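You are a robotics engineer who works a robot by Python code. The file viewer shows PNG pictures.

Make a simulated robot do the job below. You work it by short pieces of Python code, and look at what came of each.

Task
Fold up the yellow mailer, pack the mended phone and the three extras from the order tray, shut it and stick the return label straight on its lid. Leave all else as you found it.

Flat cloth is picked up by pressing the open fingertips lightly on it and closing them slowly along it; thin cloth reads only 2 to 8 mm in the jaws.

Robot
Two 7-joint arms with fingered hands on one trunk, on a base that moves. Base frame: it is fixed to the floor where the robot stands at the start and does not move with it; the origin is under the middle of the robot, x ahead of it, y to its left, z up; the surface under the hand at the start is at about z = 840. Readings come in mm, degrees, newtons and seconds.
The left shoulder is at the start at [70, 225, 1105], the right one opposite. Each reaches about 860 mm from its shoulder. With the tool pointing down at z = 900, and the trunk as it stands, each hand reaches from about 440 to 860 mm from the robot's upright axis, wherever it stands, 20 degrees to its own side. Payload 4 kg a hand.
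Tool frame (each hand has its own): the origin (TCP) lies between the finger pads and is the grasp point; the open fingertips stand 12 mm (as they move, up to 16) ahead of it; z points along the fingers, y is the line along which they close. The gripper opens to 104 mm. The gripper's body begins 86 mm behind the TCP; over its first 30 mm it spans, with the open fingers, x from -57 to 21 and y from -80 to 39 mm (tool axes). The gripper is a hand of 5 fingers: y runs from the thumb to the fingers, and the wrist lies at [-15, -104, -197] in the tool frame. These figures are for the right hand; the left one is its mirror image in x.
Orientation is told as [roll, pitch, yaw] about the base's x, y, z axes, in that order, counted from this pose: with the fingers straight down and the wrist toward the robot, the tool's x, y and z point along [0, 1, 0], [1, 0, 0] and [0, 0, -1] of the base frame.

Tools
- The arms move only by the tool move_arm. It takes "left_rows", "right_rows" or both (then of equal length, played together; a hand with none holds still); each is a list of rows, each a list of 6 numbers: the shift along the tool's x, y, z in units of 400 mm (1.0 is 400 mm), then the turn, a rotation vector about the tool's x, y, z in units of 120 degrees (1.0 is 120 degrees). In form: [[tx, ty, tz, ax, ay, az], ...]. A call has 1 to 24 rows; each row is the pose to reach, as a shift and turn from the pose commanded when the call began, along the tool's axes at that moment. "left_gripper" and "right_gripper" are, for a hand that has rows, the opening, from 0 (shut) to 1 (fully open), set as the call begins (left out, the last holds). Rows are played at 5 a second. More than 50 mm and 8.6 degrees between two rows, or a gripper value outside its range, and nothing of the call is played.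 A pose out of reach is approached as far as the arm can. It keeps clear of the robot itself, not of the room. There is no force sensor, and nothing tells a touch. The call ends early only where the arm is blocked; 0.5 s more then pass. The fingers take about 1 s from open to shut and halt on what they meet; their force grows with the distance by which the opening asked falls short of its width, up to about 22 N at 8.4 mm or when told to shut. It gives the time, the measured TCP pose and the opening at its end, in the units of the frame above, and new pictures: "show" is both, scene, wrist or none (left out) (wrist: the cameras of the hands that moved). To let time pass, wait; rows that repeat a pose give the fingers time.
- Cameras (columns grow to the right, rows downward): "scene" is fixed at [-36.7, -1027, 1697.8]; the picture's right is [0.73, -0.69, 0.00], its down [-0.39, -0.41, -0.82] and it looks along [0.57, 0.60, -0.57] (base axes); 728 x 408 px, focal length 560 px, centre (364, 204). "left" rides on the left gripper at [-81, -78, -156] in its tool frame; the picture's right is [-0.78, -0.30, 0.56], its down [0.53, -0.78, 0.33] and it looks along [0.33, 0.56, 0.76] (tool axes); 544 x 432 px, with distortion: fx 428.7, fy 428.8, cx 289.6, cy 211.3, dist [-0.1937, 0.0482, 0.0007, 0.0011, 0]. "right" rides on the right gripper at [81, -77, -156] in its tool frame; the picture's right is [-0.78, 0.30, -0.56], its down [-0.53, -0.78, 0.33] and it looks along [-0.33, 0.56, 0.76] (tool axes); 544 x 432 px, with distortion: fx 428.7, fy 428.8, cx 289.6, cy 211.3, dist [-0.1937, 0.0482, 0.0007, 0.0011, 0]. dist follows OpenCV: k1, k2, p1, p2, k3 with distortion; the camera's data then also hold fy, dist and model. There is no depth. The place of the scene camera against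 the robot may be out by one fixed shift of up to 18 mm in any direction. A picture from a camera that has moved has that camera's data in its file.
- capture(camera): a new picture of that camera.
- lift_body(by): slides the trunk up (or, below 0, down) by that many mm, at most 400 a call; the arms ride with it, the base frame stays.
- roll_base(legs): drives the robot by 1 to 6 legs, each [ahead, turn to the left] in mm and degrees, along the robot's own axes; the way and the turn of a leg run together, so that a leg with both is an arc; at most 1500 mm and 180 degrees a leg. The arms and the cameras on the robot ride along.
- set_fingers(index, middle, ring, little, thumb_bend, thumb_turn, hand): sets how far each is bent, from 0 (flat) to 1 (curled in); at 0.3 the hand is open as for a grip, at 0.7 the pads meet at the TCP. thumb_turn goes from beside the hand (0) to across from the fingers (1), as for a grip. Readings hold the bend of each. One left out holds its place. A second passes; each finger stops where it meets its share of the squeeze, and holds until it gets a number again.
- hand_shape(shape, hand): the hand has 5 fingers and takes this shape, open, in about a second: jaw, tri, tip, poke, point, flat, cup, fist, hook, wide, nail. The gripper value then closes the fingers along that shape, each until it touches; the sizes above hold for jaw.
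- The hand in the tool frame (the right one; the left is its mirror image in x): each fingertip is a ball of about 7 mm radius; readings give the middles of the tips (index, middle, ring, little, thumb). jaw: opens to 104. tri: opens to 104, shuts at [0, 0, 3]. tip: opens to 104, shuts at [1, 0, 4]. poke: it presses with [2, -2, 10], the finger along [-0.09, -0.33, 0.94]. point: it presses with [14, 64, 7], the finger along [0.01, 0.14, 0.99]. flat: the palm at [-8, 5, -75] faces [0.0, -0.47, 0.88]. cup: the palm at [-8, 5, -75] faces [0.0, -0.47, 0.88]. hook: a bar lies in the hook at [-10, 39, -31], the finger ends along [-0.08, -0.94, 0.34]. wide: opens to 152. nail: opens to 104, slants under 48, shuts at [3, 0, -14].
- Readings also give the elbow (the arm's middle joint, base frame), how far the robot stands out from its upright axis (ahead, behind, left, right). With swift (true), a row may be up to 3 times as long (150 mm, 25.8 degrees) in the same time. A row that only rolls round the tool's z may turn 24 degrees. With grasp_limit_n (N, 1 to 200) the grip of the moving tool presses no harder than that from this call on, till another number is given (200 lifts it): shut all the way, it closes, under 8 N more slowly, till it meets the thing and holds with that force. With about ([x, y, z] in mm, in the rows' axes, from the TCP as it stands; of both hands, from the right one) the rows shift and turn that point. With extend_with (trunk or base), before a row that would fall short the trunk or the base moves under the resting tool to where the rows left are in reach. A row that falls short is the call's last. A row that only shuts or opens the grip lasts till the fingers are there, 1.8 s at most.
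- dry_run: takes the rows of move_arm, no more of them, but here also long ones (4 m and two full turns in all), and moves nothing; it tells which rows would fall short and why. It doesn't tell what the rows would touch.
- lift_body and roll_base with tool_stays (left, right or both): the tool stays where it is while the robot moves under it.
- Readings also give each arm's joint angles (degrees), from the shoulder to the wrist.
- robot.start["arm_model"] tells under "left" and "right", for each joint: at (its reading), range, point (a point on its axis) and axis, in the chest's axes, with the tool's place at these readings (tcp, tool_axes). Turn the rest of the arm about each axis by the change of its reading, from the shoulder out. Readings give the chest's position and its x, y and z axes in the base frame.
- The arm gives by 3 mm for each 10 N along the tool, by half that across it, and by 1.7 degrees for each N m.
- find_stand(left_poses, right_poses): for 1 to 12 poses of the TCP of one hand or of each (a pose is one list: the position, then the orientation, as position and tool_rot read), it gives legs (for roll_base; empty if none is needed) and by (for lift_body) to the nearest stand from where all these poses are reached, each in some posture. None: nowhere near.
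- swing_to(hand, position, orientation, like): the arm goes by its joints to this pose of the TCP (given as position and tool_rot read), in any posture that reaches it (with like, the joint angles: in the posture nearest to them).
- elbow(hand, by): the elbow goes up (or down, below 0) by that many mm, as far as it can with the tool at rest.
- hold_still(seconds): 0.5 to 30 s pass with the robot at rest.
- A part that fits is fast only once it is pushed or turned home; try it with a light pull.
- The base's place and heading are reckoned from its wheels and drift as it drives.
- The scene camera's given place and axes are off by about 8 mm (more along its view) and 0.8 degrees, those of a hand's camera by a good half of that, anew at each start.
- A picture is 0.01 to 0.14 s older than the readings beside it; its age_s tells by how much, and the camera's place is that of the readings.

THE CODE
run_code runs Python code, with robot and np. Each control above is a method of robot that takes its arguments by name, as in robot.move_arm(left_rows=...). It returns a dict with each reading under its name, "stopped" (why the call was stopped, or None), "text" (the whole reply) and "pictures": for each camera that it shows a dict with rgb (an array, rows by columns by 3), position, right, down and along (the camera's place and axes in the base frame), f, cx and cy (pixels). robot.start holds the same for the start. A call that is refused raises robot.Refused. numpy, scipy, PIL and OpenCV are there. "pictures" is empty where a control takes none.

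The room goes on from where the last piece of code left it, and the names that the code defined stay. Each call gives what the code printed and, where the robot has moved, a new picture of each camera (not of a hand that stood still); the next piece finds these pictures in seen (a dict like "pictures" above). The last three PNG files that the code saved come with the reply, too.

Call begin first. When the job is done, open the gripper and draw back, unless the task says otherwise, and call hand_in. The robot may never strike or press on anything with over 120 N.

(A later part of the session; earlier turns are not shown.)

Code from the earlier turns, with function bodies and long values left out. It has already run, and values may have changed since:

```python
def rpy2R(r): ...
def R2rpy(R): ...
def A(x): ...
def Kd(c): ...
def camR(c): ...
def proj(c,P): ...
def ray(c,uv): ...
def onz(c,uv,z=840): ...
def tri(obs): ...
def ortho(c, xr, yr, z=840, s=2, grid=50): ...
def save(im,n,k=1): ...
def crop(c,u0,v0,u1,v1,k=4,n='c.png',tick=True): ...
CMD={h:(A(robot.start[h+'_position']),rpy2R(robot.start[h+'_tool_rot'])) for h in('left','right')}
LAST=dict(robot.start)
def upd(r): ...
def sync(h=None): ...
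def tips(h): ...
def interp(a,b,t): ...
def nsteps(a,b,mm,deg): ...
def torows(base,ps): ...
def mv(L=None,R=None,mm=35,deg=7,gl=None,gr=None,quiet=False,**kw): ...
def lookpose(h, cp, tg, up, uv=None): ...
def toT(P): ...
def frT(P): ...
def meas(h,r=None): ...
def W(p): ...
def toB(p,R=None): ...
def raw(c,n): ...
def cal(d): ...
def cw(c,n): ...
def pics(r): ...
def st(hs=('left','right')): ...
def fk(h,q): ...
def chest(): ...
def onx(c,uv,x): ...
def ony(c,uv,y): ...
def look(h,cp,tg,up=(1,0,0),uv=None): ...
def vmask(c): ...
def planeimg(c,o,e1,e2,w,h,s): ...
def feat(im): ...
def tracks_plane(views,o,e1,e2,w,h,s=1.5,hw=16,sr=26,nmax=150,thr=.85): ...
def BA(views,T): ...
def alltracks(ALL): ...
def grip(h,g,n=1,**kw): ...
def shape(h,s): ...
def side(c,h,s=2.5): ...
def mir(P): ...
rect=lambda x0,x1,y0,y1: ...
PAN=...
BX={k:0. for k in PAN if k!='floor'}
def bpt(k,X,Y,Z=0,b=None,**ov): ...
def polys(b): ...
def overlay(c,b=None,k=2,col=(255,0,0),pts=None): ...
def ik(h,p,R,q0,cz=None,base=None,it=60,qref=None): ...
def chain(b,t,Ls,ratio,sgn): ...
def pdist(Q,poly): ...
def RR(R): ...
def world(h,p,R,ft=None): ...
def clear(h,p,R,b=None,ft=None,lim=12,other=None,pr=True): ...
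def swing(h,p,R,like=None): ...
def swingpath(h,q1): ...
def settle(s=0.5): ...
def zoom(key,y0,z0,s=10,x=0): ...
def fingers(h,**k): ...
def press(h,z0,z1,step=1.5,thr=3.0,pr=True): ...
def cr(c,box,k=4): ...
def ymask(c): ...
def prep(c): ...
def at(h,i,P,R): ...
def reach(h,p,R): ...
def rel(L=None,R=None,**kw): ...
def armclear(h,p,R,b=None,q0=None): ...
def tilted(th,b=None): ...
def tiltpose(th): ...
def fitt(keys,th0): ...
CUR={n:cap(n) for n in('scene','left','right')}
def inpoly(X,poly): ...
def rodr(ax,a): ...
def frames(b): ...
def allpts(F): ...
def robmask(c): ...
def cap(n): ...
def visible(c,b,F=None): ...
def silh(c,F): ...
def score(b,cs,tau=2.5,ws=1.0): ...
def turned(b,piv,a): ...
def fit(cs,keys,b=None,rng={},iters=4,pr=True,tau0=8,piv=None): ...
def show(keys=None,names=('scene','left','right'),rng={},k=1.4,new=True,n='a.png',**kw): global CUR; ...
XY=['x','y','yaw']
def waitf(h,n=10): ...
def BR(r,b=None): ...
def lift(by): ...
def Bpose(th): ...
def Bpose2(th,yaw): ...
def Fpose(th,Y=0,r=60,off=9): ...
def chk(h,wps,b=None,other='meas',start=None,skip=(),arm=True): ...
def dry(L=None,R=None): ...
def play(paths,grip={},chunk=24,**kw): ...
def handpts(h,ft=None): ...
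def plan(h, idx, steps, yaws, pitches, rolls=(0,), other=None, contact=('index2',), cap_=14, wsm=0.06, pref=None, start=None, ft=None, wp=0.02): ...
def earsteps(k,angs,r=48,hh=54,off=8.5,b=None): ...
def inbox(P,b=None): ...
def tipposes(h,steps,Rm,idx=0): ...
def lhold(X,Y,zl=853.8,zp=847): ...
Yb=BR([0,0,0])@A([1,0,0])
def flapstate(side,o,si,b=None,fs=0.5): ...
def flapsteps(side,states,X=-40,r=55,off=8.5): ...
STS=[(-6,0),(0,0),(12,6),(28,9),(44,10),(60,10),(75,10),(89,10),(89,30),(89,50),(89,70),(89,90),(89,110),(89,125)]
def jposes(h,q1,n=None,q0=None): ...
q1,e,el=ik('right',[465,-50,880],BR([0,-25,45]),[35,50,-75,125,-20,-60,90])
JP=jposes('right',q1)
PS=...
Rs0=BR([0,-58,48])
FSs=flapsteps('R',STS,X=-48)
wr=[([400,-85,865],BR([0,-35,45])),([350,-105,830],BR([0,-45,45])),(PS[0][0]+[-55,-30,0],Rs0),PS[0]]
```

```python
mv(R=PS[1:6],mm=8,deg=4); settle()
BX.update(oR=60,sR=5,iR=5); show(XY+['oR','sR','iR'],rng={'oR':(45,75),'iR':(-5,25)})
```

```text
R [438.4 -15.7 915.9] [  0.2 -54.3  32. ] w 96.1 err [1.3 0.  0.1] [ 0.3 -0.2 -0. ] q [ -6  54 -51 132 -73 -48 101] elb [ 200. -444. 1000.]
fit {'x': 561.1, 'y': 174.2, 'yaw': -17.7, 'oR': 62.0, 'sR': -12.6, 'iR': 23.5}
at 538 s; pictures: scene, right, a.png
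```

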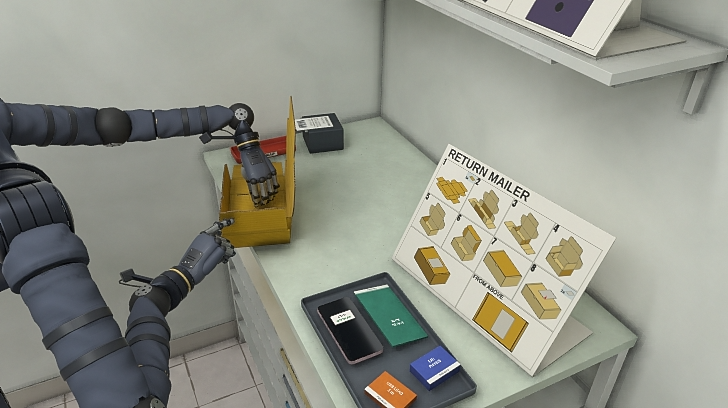

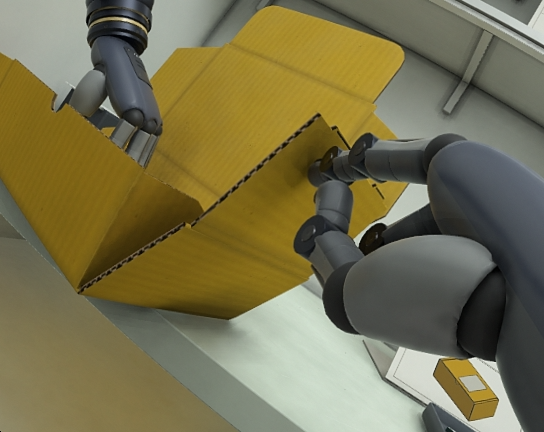

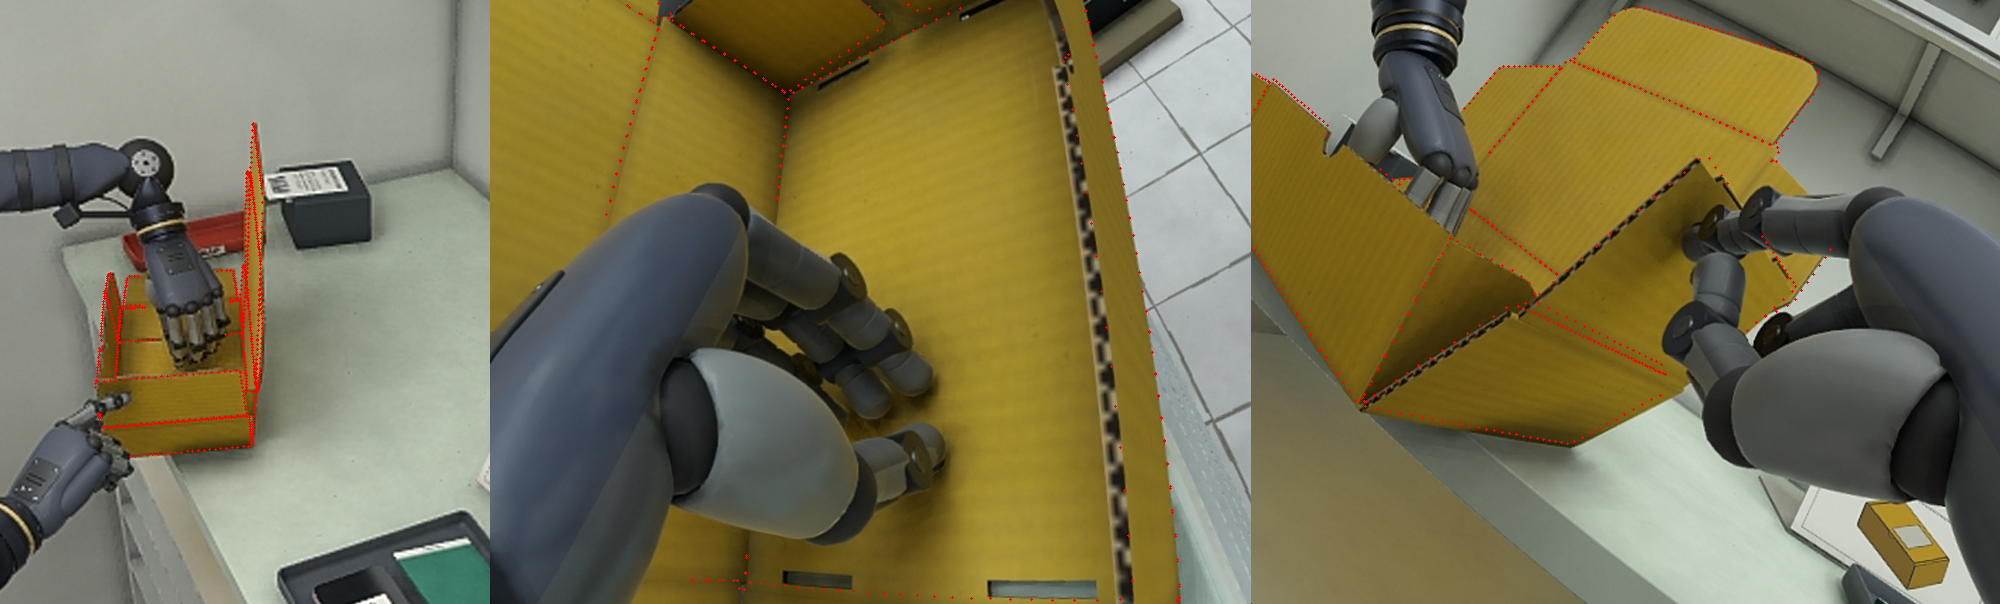

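```python
mv(R=PS[6:10],mm=6,deg=4); settle()
BX.update(oR=89,sR=25,iR=25); show(XY+['oR','sR','iR'],rng={'oR':(75,95),'iR':(0,50)})
```

```text
R [456.6  74.1 938.6] [  0.2 -30.7  32.1] w 96.0 err [ 1.7 -1.8 -0.6] [ 0.5 -0.5 -0. ] q [ 22  36 -56 136 -14 -72  56] elb [ 296. -330.  952.]
fit {'x': 560.2, 'y': 173.8, 'yaw': -17.7, 'oR': 90.2, 'sR': 26.9, 'iR': 18.5}
at 543 s; pictures: scene, right, a.png
```

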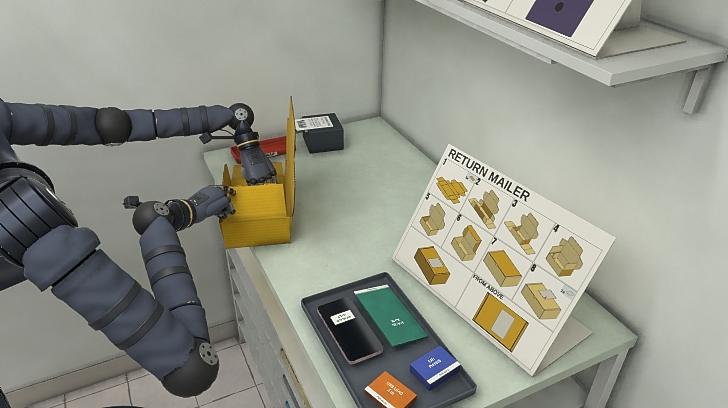

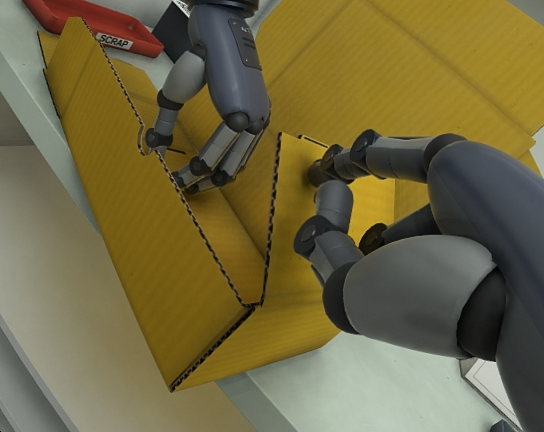

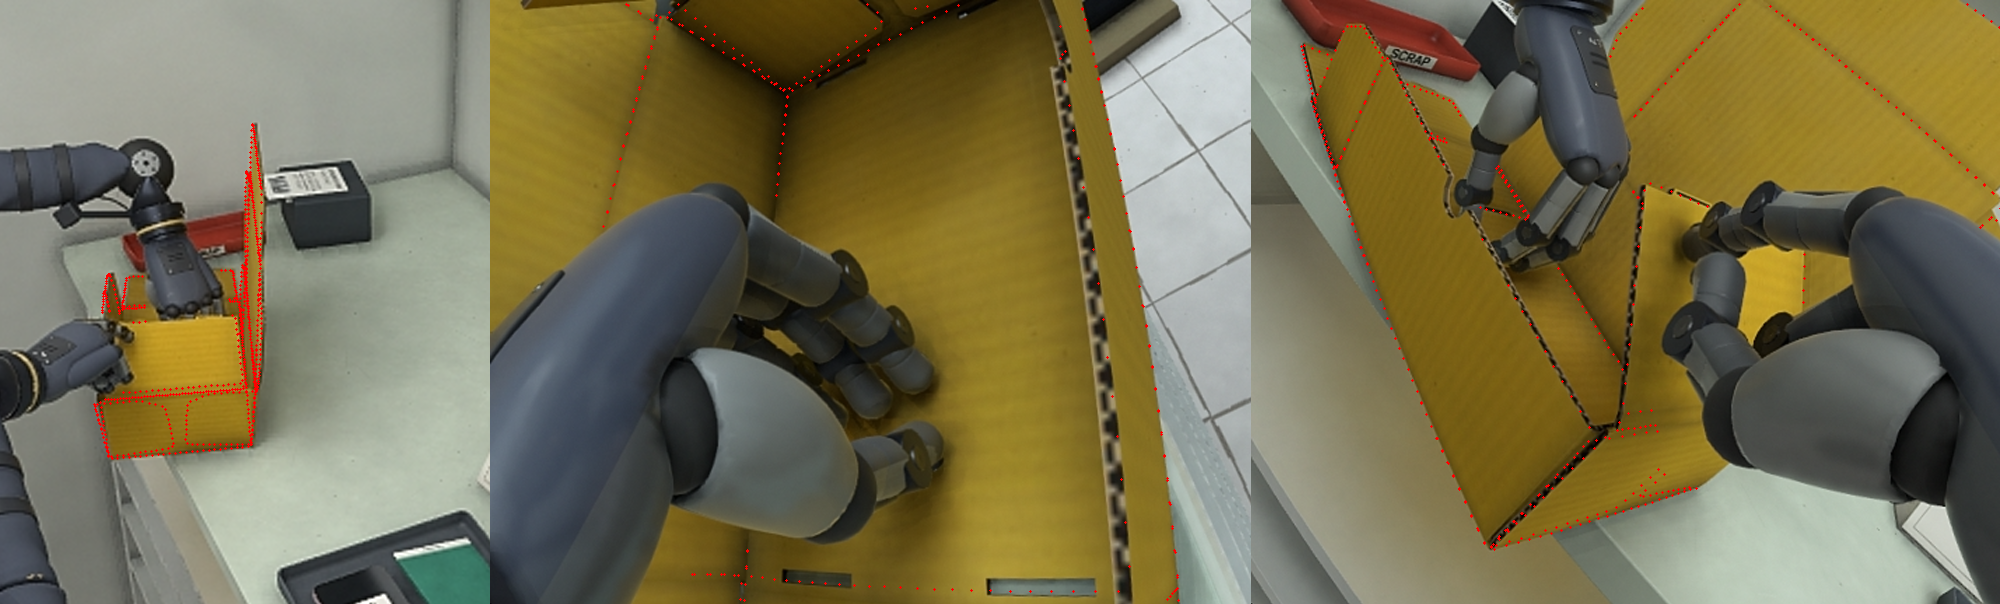

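```python
mv(R=PS[10:13],mm=5,deg=4); settle()
BX.update(oR=89,sR=55,iR=52); show(['oR','sR','iR','F','B'],rng={'iR':(30,70)})
crop(CUR['right'],150,150,400,400,k=4,n='b.png');
```

```text
R [466.7  84.5 915.9] [ 0.1 -0.4 44.4] w 0.0 err [1.9 1.1 0.2] [ 0.4 -0.2  0.2] q [ 40  30 -52 122  32 -86  36] elb [ 365. -284.  990.]
fit {'oR': 90.4, 'sR': 76.1, 'iR': 24.5, 'F': 85.5, 'B': 83.3}
at 546 s; pictures: scene, right, a.png, b.png
```

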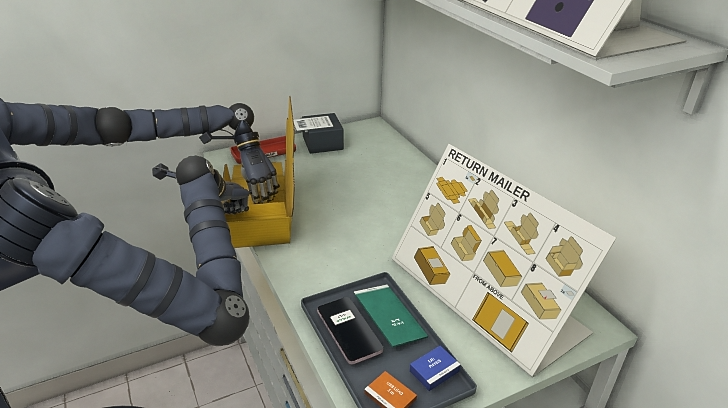

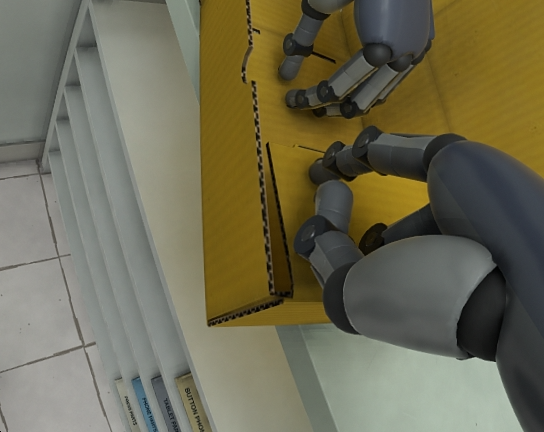

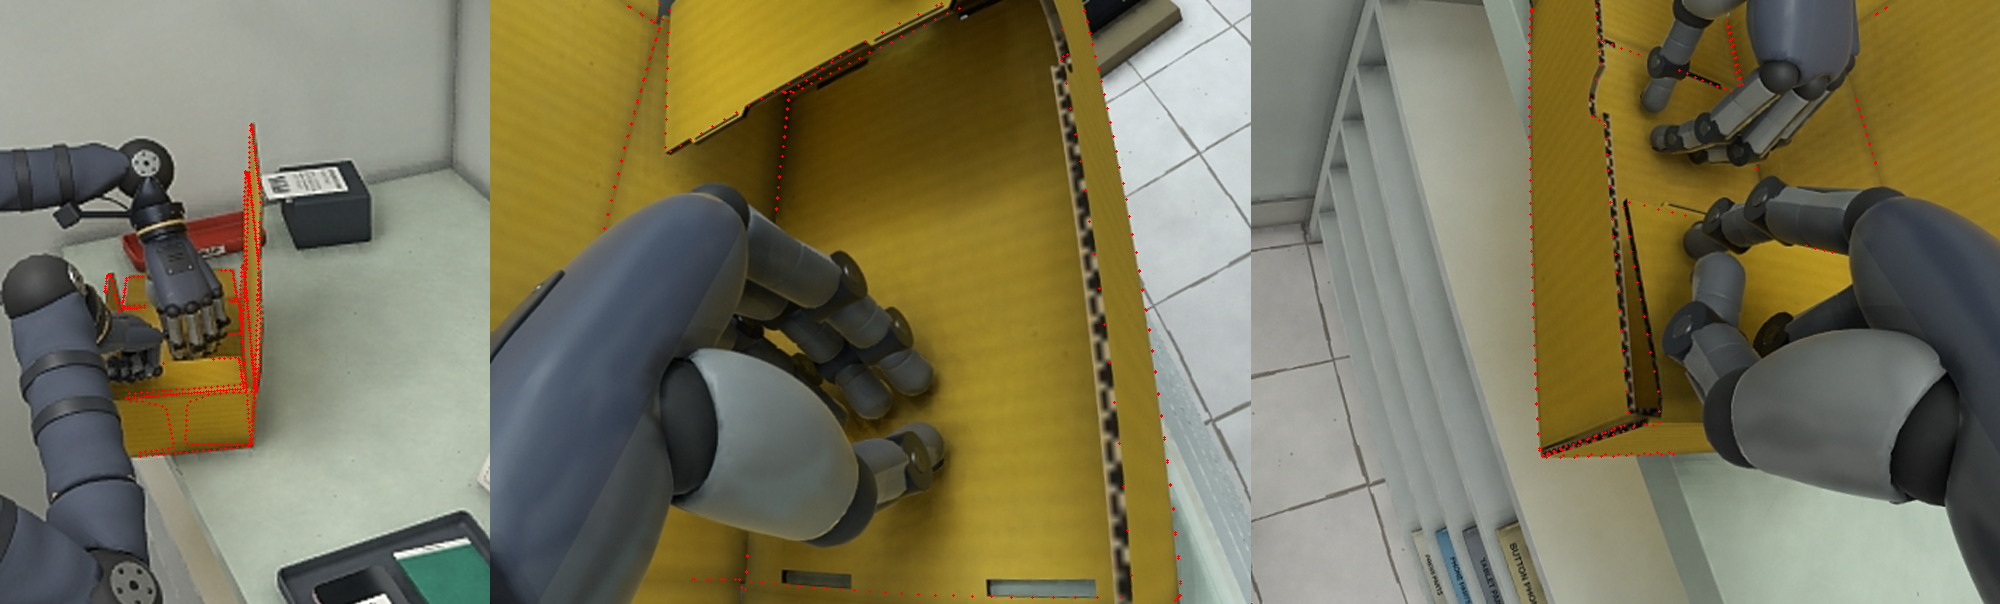

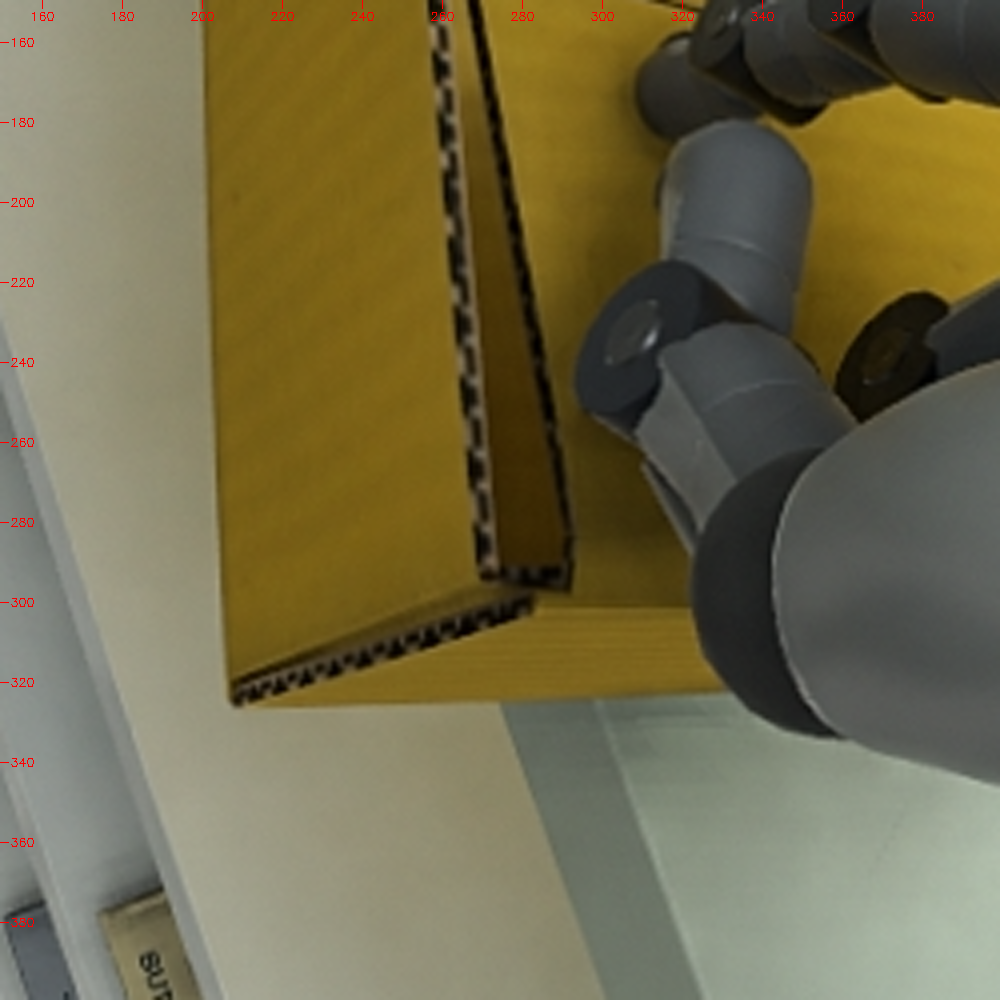

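```python
a=at('right',0,bpt('iR',-45,-256,-8,sR=75,iR=48,oR=90),BR([0,14,68])); clear('right',*a,b=dict(BX,sR=75,iR=48),other=CMD['left'],lim=15)
mv(R=a,mm=5,deg=4); settle(1)
BX.update(oR=89,sR=75,iR=45); show(['oR','sR','iR'],rng={'iR':(25,60)},n='b.png')
mv(R=PS[12:6:-1],mm=8,deg=5,quiet=True); rel(R=-Yb*30+[0,0,20],mm=10); settle(1)
BX.update(oR=60,sR=45,iR=15); show(['oR','sR','iR'],rng={'oR':(45,90),'iR':(-20,50),'sR':(20,80)})
```

```text
r [471.3  74.9 914.9] iR/index2:-1 sR/thumb1:4 oR/thumb1:9 eFR/thumb1:13 F/thumb1:14
R [472.8  74.9 914.9] [ 0.1 13.6 50.6] w 96.0 err [ 1.5 -0.  -0. ] [ 0.4 -0.2  0.3] q [ 47  27 -52 111  46 -94  28] elb [ 391. -254. 1013.]
fit {'oR': 89.4, 'sR': 109.2, 'iR': 10.1}
R [446.   16.4 959.9] [  0.2 -45.3  32.2] w 0.1 err [ 3.5 -0.2 -0.2] [ 0.3 -0.2  0.1] q [  8  50 -53 142 -39 -57  73] elb [ 244. -415.  989.]
fit {'oR': 66.0, 'sR': 54.5, 'iR': 20.2}
at 554 s; pictures: scene, right, b.png, a.png
```

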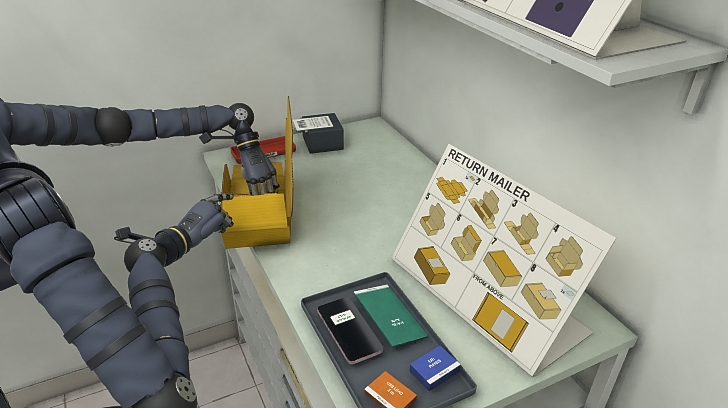

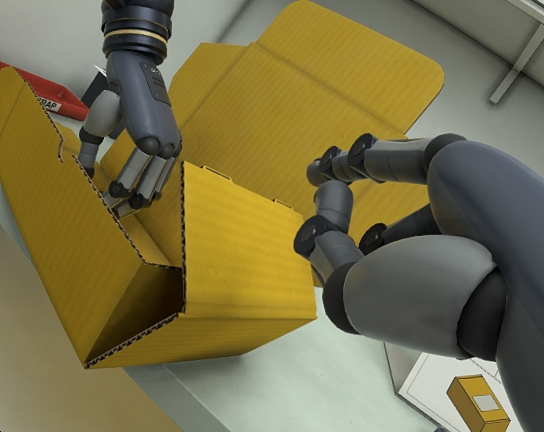

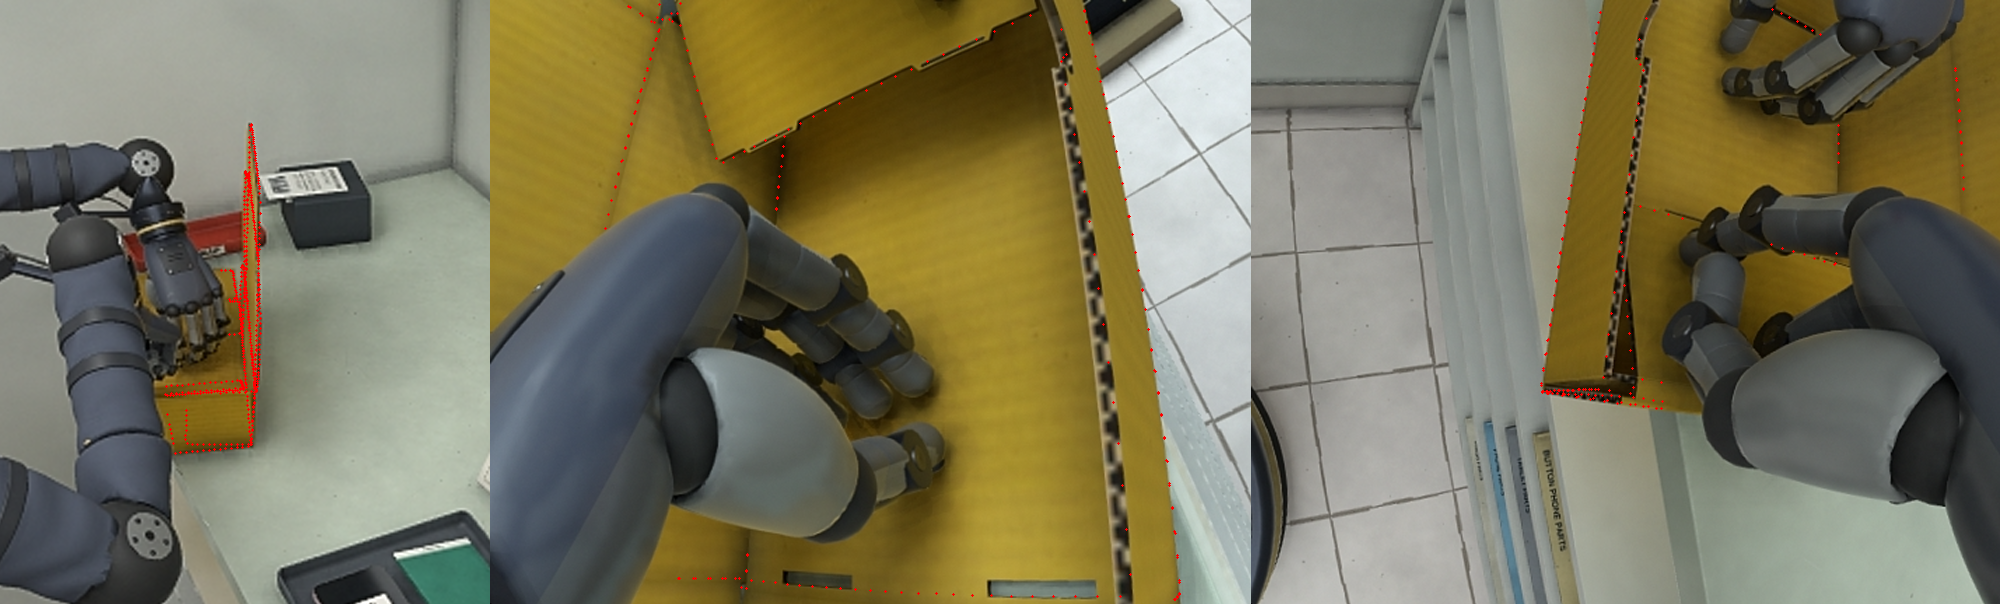

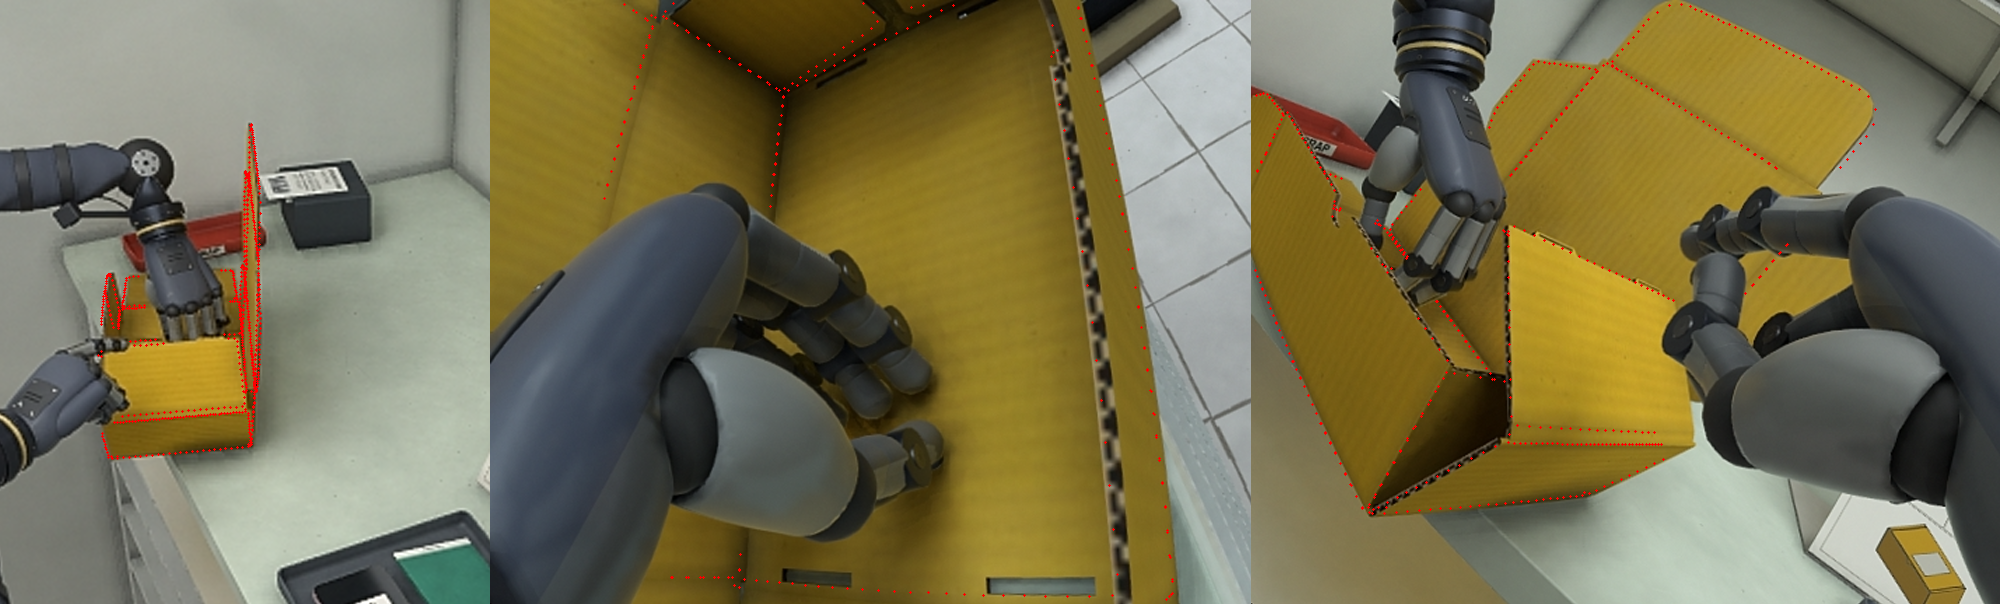

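```python
BX.update(x=560.8,y=175.2,yaw=-17.7)
mv(R=([470,-30,975],BR([0,-35,60])),quiet=True)
shape('right','jaw'); waitf('right'); grip('right',0.68); waitf('right')
def jawft(h,g):
    y=7+52*g; ft=A([[6,y,4],[-11,y,4],[-27.5,y+1,0],[-42.5,y+2,-15],[0,-y-.5,2.5]])
    if h=='left': ft[:,0]*=-1
    return ft.tolist()
def rollpose(h,side,o,si,ht=32,r=50,X=-18,d=None,pit=None,tin=1.0,yawoff=0):
    s=1 if side=='L' else -1; sp=min(si*0.75,90); b=dict(BX,**{'o'+side:o,'s'+side:sp,'i'+side:si-sp})
    f=inbox(bpt('i'+side,X,s*(201+r),-8,b=b)); t=A([X,s*(116+8.5-tin),ht])
    if d is None:
        v=f-t; d=np.hypot(v[1],v[2]); pit=-np.degrees(np.arctan2(v[2],-s*v[1]))
    g=(d-14.5)/104; Rm=BR([0,pit,-90*s+yawoff]); ft=jawft(h,g)
    return at(h,[0,ft[0][1],3],bpt('floor',*f),Rm),g,b,pit
RS=[rollpose('right','R',62,70,d=85,pit=-45),rollpose('right','R',66,75,d=85,pit=-45),rollpose('right','R',78,75,d=85,pit=-44),rollpose('right','R',89,79,d=85,pit=-42)]+[rollpose('right','R',90,si) for si in (90,102,114,124,134,143,152,160,168,175,180)]
q=None
for a,g,b,pit in RS:
    print(round(g,2),round(pit),end=''); clear('right',*a,b=b,ft=jawft('right',g),other=CMD['left'],lim=10); 
a0=RS[0][0]; wr=[(a0[0]-Yb*15+[0,0,25],a0[1]),a0]
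chk('right',wr); dry(R=wr+[x[0] for x in RS[1:]])
for x in RS[::4]: q=armclear('right',*x[0],q0=q)
```

```text
right jaw [[6.4, 59.0, 2.9], [-10.4, 58.7, 3.5], [-28.3, 59.3, 0.0], [-43.0, 55.5, -17.8], [-0.4, -59.8, 2.3]]
right jaw [[6.3, 43.1, 3.5], [-11.0, 41.6, 3.7], [-27.0, 43.2, 0.0], [-42.3, 43.4, -13.3], [0.0, -43.2, 2.3]]
0.68 -45   r [496.5  32.9 933. ] iR/index2:-1
0.68 -45   r [500.1  44.3 930.2] iR/index2:-1
0.68 -44   r [507.2  66.5 927.2] iR/index2:-1
0.68 -42   r [513.7  86.9 917.3] iR/index2:-1 oR/thumb2:3 eFR/thumb2:4
0.68 -42   r [515.1  91.3 906. ] iR/index2:-1 oR/thumb2:-1 eFR/thumb2:-1
0.62 -36   r [515.3  92.  900.5] oR/thumb2:-1 eFR/thumb2:-1 iR/index2:-1
0.55 -29   r [515.2  91.6 895. ] oR/thumb2:-1 eFR/thumb2:-1 iR/middle2:-1
0.48 -23   r [514.8  90.4 890.7] oR/thumb2:-1 eFR/thumb2:-1 iR/index2:-1
0.42 -18   r [514.3  88.6 886.9] oR/thumb2:-1 eFR/thumb2:-1 iR/middle2:-1
0.35 -13   r [513.6  86.4 883.9] oR/thumb2:-1 eFR/thumb2:-1 iR/middle2:-1
0.29 -9   r [512.7  83.8 881.3] oR/thumb2:-1 eFR/thumb2:-1 iR/middle2:-1
0.23 -4   r [511.9  81.2 879.4] oR/thumb2:-1 eFR/thumb2:-1 iR/middle2:-1
0.17 0   r [511.   78.4 877.9] oR/thumb2:-1 eFR/thumb2:-1 iR/index2:-1
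0.11 5   r [510.2  75.8 876.9] oR/thumb2:-1 eFR/thumb2:-1 iR/middle2:-0
0.07 8   r [509.6  73.9 876.4] oR/thumb2:-1 eFR/thumb2:-1 iR/index2:-0 eBR/ring2:6 sR/thumb0:9
chk r iR/middle2:8@[497  33 933] ikerr 0 elbv -442 q [ 30  63 -59 115  -9   8  66]
dry: every row is in reach
      arm r q [ 30  63 -58 115 -11   8  67] e 0 elb [ 302 -442 1068] tray:115
      arm r q [ 42  53 -72 107 -15   2  72] e 0 elb [ 348 -392 1053] table:100
      arm r q [  93   43 -126  109    8  -10   79] e 0 elb [ 435 -326 1210] wR:82
      arm r q [ 112   23 -147  105   51   -7   60] e 0 elb [ 445 -224 1309] wR:65
at 561 s; pictures: scene, right
```

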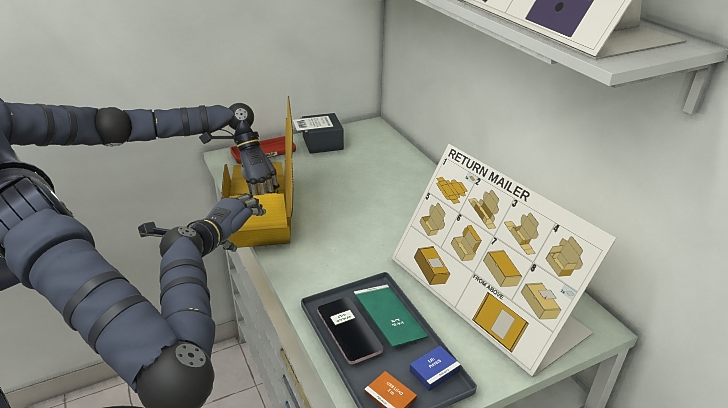

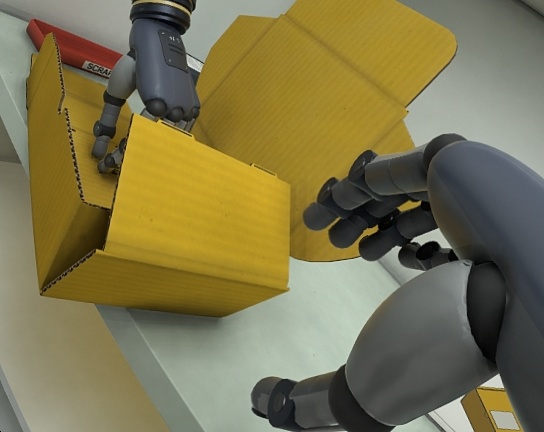

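```python
import inspect
st()
print(BX)
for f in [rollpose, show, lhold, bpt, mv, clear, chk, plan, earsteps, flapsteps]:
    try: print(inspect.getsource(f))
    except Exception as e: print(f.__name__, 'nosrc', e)
for r in RS: print(np.round(r[0][0],1), np.round(R2rpy(RR(r[0][1])),1), round(r[1],2), {k:round(r[2][k],1) for k in ['oR','sR','iR']}, r[3])
```

```text
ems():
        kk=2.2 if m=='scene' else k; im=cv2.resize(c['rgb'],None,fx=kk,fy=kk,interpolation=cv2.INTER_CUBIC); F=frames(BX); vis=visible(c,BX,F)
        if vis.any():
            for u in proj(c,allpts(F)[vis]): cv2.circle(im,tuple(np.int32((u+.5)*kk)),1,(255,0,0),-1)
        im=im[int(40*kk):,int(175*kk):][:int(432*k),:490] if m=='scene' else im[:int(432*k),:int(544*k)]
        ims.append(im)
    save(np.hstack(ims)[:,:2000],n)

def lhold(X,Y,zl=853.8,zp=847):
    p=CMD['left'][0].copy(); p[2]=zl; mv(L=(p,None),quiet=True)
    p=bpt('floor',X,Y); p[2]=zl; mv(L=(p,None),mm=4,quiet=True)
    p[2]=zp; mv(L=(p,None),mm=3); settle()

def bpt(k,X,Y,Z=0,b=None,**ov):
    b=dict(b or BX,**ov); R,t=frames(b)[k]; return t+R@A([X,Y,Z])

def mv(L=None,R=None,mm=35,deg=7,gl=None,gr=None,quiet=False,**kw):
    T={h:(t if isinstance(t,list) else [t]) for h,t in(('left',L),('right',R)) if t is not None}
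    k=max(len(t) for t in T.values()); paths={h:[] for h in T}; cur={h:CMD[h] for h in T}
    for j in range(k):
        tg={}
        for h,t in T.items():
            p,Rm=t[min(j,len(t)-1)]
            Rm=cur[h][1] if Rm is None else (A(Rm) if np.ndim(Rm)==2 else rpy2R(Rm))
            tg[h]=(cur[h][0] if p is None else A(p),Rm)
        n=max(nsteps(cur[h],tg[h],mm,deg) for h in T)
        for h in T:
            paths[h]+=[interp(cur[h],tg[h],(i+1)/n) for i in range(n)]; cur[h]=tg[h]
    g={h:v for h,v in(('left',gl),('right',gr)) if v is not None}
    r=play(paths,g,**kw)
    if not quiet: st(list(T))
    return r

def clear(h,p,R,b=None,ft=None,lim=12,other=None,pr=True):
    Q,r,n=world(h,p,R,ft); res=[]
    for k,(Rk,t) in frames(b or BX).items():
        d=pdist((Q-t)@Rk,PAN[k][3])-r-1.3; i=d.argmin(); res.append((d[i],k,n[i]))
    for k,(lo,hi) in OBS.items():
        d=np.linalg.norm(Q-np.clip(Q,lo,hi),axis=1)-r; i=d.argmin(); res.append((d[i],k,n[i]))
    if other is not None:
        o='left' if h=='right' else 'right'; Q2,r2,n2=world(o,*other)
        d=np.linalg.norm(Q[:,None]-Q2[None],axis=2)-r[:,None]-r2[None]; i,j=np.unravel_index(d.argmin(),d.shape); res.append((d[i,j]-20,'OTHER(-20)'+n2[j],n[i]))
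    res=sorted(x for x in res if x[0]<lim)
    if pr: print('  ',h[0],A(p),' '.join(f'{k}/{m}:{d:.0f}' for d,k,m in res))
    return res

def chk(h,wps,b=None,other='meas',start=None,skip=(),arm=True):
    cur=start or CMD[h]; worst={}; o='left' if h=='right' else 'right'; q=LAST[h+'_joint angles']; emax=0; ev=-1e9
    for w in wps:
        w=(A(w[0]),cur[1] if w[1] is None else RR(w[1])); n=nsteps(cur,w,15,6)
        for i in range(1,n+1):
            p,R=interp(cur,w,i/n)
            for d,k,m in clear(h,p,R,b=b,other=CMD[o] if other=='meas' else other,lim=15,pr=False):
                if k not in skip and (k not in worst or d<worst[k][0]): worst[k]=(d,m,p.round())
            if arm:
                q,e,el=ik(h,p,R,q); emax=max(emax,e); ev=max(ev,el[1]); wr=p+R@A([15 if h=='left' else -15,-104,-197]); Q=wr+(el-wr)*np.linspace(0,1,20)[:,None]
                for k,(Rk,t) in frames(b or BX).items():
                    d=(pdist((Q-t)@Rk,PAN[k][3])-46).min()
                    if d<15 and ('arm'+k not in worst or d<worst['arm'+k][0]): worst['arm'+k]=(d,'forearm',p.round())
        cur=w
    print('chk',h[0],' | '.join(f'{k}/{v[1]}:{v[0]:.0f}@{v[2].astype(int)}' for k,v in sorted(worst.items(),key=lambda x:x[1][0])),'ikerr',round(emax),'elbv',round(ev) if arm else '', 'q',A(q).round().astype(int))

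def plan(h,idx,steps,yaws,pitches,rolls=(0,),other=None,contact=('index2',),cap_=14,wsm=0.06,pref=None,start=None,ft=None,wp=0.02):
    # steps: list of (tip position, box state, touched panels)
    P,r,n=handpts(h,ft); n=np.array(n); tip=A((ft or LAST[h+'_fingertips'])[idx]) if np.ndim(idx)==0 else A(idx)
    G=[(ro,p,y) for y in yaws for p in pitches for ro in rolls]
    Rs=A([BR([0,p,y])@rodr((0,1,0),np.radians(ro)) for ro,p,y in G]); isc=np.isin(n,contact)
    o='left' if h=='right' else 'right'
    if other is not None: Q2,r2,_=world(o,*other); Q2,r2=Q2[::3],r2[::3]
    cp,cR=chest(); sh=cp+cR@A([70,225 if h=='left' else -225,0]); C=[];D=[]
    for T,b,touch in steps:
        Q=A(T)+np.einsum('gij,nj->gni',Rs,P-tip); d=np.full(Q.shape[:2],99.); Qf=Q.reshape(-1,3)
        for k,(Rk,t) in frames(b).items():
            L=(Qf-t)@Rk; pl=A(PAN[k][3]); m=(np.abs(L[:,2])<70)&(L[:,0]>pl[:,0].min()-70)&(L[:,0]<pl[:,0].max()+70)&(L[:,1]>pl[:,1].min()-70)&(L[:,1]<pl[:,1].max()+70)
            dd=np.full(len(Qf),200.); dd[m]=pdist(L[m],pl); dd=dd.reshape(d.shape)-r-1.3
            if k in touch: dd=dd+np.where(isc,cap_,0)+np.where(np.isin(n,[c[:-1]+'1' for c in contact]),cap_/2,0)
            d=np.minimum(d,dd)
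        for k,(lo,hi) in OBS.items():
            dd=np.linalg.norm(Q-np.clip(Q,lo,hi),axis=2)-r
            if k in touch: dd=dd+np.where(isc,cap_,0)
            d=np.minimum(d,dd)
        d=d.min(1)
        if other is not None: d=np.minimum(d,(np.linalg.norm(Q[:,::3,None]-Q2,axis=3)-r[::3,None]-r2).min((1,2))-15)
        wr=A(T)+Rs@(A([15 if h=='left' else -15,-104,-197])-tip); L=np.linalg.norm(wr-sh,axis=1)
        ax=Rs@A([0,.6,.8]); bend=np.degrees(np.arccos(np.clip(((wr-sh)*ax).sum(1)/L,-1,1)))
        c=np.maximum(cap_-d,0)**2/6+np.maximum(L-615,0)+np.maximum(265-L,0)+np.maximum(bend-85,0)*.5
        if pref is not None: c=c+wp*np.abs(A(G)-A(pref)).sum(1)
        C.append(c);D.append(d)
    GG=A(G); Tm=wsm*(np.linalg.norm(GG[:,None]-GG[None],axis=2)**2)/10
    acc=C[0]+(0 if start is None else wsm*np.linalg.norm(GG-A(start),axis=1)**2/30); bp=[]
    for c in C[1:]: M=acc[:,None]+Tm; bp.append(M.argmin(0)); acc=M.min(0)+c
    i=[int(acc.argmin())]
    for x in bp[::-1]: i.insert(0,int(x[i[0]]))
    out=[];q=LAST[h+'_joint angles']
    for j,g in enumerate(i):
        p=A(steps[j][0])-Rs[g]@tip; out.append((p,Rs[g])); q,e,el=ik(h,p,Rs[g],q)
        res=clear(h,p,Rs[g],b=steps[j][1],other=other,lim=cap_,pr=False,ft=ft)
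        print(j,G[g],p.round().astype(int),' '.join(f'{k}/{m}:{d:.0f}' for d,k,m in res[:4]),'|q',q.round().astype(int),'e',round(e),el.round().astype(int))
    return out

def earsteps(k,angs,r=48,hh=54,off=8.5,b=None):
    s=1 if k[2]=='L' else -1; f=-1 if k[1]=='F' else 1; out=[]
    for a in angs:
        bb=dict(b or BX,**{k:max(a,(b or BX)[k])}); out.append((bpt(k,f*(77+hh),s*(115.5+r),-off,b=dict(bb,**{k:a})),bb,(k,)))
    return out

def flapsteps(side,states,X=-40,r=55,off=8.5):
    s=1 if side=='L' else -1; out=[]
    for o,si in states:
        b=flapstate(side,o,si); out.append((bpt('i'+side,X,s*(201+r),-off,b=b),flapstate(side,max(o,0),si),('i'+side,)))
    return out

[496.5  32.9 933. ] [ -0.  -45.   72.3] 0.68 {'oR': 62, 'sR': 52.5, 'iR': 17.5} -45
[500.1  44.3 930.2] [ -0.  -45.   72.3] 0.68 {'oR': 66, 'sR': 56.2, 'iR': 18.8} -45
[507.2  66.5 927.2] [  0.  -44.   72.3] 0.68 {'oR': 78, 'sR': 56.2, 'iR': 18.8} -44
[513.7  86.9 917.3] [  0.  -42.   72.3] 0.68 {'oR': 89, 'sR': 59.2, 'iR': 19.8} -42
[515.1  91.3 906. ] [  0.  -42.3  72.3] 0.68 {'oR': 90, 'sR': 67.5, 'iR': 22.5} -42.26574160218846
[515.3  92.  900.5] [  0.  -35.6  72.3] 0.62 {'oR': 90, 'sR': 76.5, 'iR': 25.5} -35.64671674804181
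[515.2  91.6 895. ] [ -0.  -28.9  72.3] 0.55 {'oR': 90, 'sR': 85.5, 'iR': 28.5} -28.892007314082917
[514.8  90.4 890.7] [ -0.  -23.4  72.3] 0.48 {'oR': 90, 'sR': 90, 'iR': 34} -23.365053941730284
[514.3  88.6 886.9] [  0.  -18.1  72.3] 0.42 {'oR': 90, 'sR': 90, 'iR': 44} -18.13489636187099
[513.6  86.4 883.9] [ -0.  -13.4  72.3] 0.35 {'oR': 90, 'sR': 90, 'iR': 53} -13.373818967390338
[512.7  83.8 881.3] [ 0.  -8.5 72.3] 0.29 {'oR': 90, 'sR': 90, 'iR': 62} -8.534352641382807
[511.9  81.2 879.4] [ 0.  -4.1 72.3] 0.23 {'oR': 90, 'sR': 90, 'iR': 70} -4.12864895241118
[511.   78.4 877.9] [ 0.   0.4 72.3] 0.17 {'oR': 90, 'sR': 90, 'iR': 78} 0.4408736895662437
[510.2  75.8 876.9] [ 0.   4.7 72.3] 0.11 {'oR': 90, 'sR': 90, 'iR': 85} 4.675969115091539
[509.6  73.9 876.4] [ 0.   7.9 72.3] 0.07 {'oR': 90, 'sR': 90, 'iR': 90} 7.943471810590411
at 561 s; pictures: none, as the robot has not moved
```

```python
st()
print({k:round(v,1) for k,v in BX.items()})
for k,v in PAN.items(): print(k,v)
show(XY+['oR','sR','iR'])
```

```text
L [579.4 233.8 855.4] [  0.1   0.2 -86.5] w 8.6 err [0.3 0.3 8.4] [ 0.2 -0.1  0.1] q [ 65   9 -58  39  91 -81 -84] elb [ 279.  362. 1081.]
R [470.6 -29.2 974.6] [  0.1 -35.3  42.4] w 71.3 err [ 0.6  0.8 -0.4] [ 0.3 -0.2  0.2] q [ 18  72 -48 143  -8 -41  72] elb [ 267. -475. 1100.]
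{'F': 85.5, 'B': 83.3, 'lid': 1.8, 'tuck': 0.0, 'eFL': 0.0, 'eBL': 0.0, 'wL': 0.0, 'oL': 0.0, 'sL': 0.0, 'iL': 0.0, 'eFR': 89.5, 'eBR': 90.3, 'wR': 1.0, 'oR': 66.0, 'sR': 54.5, 'iR': 20.2, 'x': 560.8, 'y': 175.2, 'yaw': -17.7, 'z': 843, 'roll': 0.0, 'pitch': 0.0}
floor (None, None, None, [(-77, -116), (77, -116), (77, 116), (-77, 116)])
F ('floor', (-77, 0), (-1, 0), [(-77, -115.5), (-77, 115.5), (-154.5, 115.5), (-154.5, 11), (-147, 8), (-144, 0), (-147, -8), (-154.5, -11), (-154.5, -115.5)])
B ('floor', (77, 0), (1, 0), [(77, -115.5), (153.5, -115.5), (153.5, 115.5), (77, 115.5)])
lid ('B', (153.5, 0), (1, 0), [(153.5, -108), (303, -108), (303, 108), (153.5, 108)])
tuck ('lid', (303, 0), (1, 0), [(303, 102.5), (353, 102.5), (364, 99.5), (371.5, 92), (374.5, 81), (374.5, -81), (371.5, -92), (364, -99.5), (353, -102.5), (303, -102.5)])
eFL ('F', (0, 115.5), (0, 1), [(-79, 115.5), (-79, 183), (-82, 187), (-135, 187), (-148, 162), (-151.5, 115.5)])
eBL ('B', (0, 115.5), (0, 1), [(79, 115.5), (79, 183), (82, 187), (135, 187), (148, 162), (151.5, 115.5)])
wL ('lid', (0, 108), (0, 1), [(155, 108), (158, 124), (170, 141), (190, 158), (219, 175), (273, 175), (295, 108)])
oL ('floor', (0, 116), (0, 1), [(-77, 116), (77, 116), (77, 195), (-77, 195)])
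sL ('oL', (0, 195), (0, 1), [(-74, 195), (74, 195), (74, 201), (-74, 201)])
iL ('sL', (0, 201), (0, 1), [(-74, 201), (74, 201), (71, 276.7), (-71, 276.7)])
eFR ('F', (0, -115.5), (0, -1), [(-79, -115.5), (-79, -183), (-82, -187), (-135, -187), (-148, -162), (-151.5, -115.5)])
eBR ('B', (0, -115.5), (0, -1), [(79, -115.5), (79, -183), (82, -187), (135, -187), (148, -162), (151.5, -115.5)])
wR ('lid', (0, -108), (0, -1), [(155, -108), (158, -124), (170, -141), (190, -158), (219, -175), (273, -175), (295, -108)])
oR ('floor', (0, -116), (0, -1), [(-77, -116), (77, -116), (77, -195), (-77, -195)])
sR ('oR', (0, -195), (0, -1), [(-74, -195), (74, -195), (74, -201), (-74, -201)])
iR ('sR', (0, -201), (0, -1), [(-74, -201), (74, -201), (71, -276.7), (-71, -276.7)])
fit {'x': 560.3, 'y': 177.0, 'yaw': -17.5, 'oR': 64.3, 'sR': 55.9, 'iR': 19.9}
at 561 s; pictures: a.png
```

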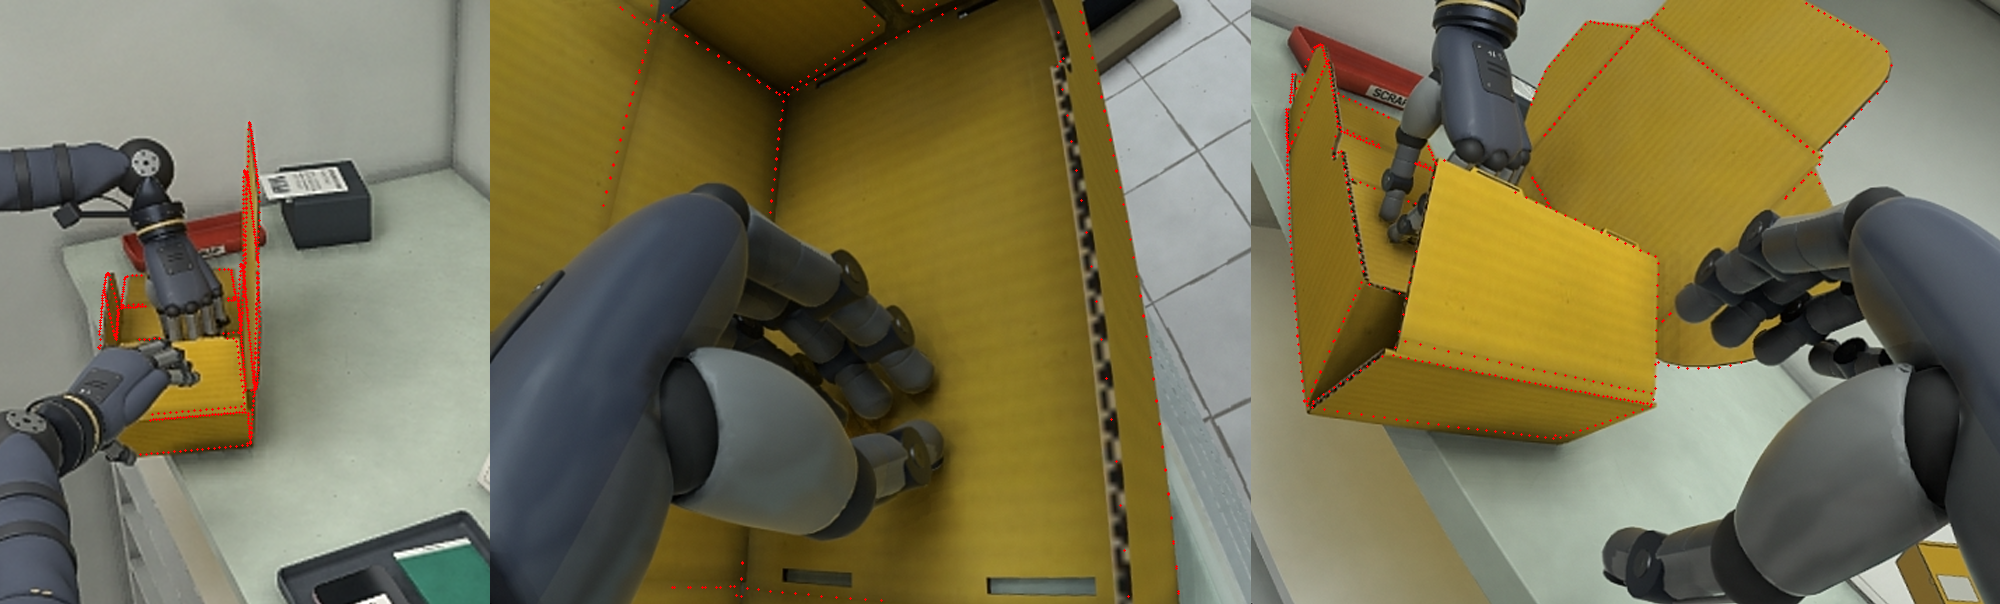

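```python
print([ (np.round(w[0]),np.round(R2rpy(RR(w[1])))) for w in wr])
RS=[rollpose('right','R',r[2]['oR'],r[2]['sR']+r[2]['iR']) if i>3 else r for i,r in enumerate(RS)]
for r in RS:
    res=clear('right',r[0][0],RR(r[0][1]),b=r[2],ft=jawft('right',r[1]),other=CMD['left'],lim=10)
mv(R=wr,mm=20)
settle()
show(names=('scene','left','right'))
```

```text
[(array([492.,  19., 958.]), array([ -0., -45.,  72.])), (array([497.,  33., 933.]), array([ -0., -45.,  72.]))]
   r [496.5  32.9 933. ] iR/index2:-1
   r [500.1  44.3 930.2] iR/index2:-1
   r [507.2  66.5 927.2] iR/index2:-1
   r [513.7  86.9 917.3] iR/index2:-1 oR/thumb2:3 eFR/thumb2:4
   r [514.9  92.9 906. ] iR/index2:-1 oR/thumb2:-1 eFR/thumb2:-1
   r [515.1  93.6 900.5] oR/thumb2:-1 eFR/thumb2:-1 iR/index2:-1
   r [515.   93.2 895. ] oR/thumb2:-1 eFR/thumb2:-1 iR/index2:-1
   r [514.6  92.  890.7] oR/thumb2:-1 eFR/thumb2:-1 iR/index2:-1
   r [514.1  90.2 886.9] oR/thumb2:-1 eFR/thumb2:-1 iR/index2:-1
   r [513.4  88.  883.9] oR/thumb2:-1 eFR/thumb2:-1 iR/index2:-1
   r [512.6  85.4 881.3] oR/thumb2:-1 eFR/thumb2:-1 iR/index2:-1
   r [511.7  82.8 879.4] oR/thumb2:-1 eFR/thumb2:-1 iR/index2:-1
   r [510.9  80.  877.9] oR/thumb2:-1 eFR/thumb2:-1 iR/index2:-1
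   r [510.   77.4 876.9] oR/thumb2:-1 eFR/thumb2:-1 iR/middle2:-0
   r [509.4  75.5 876.4] oR/thumb2:-1 eFR/thumb2:-1 iR/index2:-0 eBR/ring2:6 sR/thumb0:9
R [498.6  33.1 934. ] [  0.2 -45.2  72.6] w 71.3 err [2.1 0.2 1. ] [0.2 0.1 0.4] q [ 31  63 -59 114  -8   9  65] elb [ 307. -441. 1071.]
at 563 s; pictures: scene, right, a.png
```

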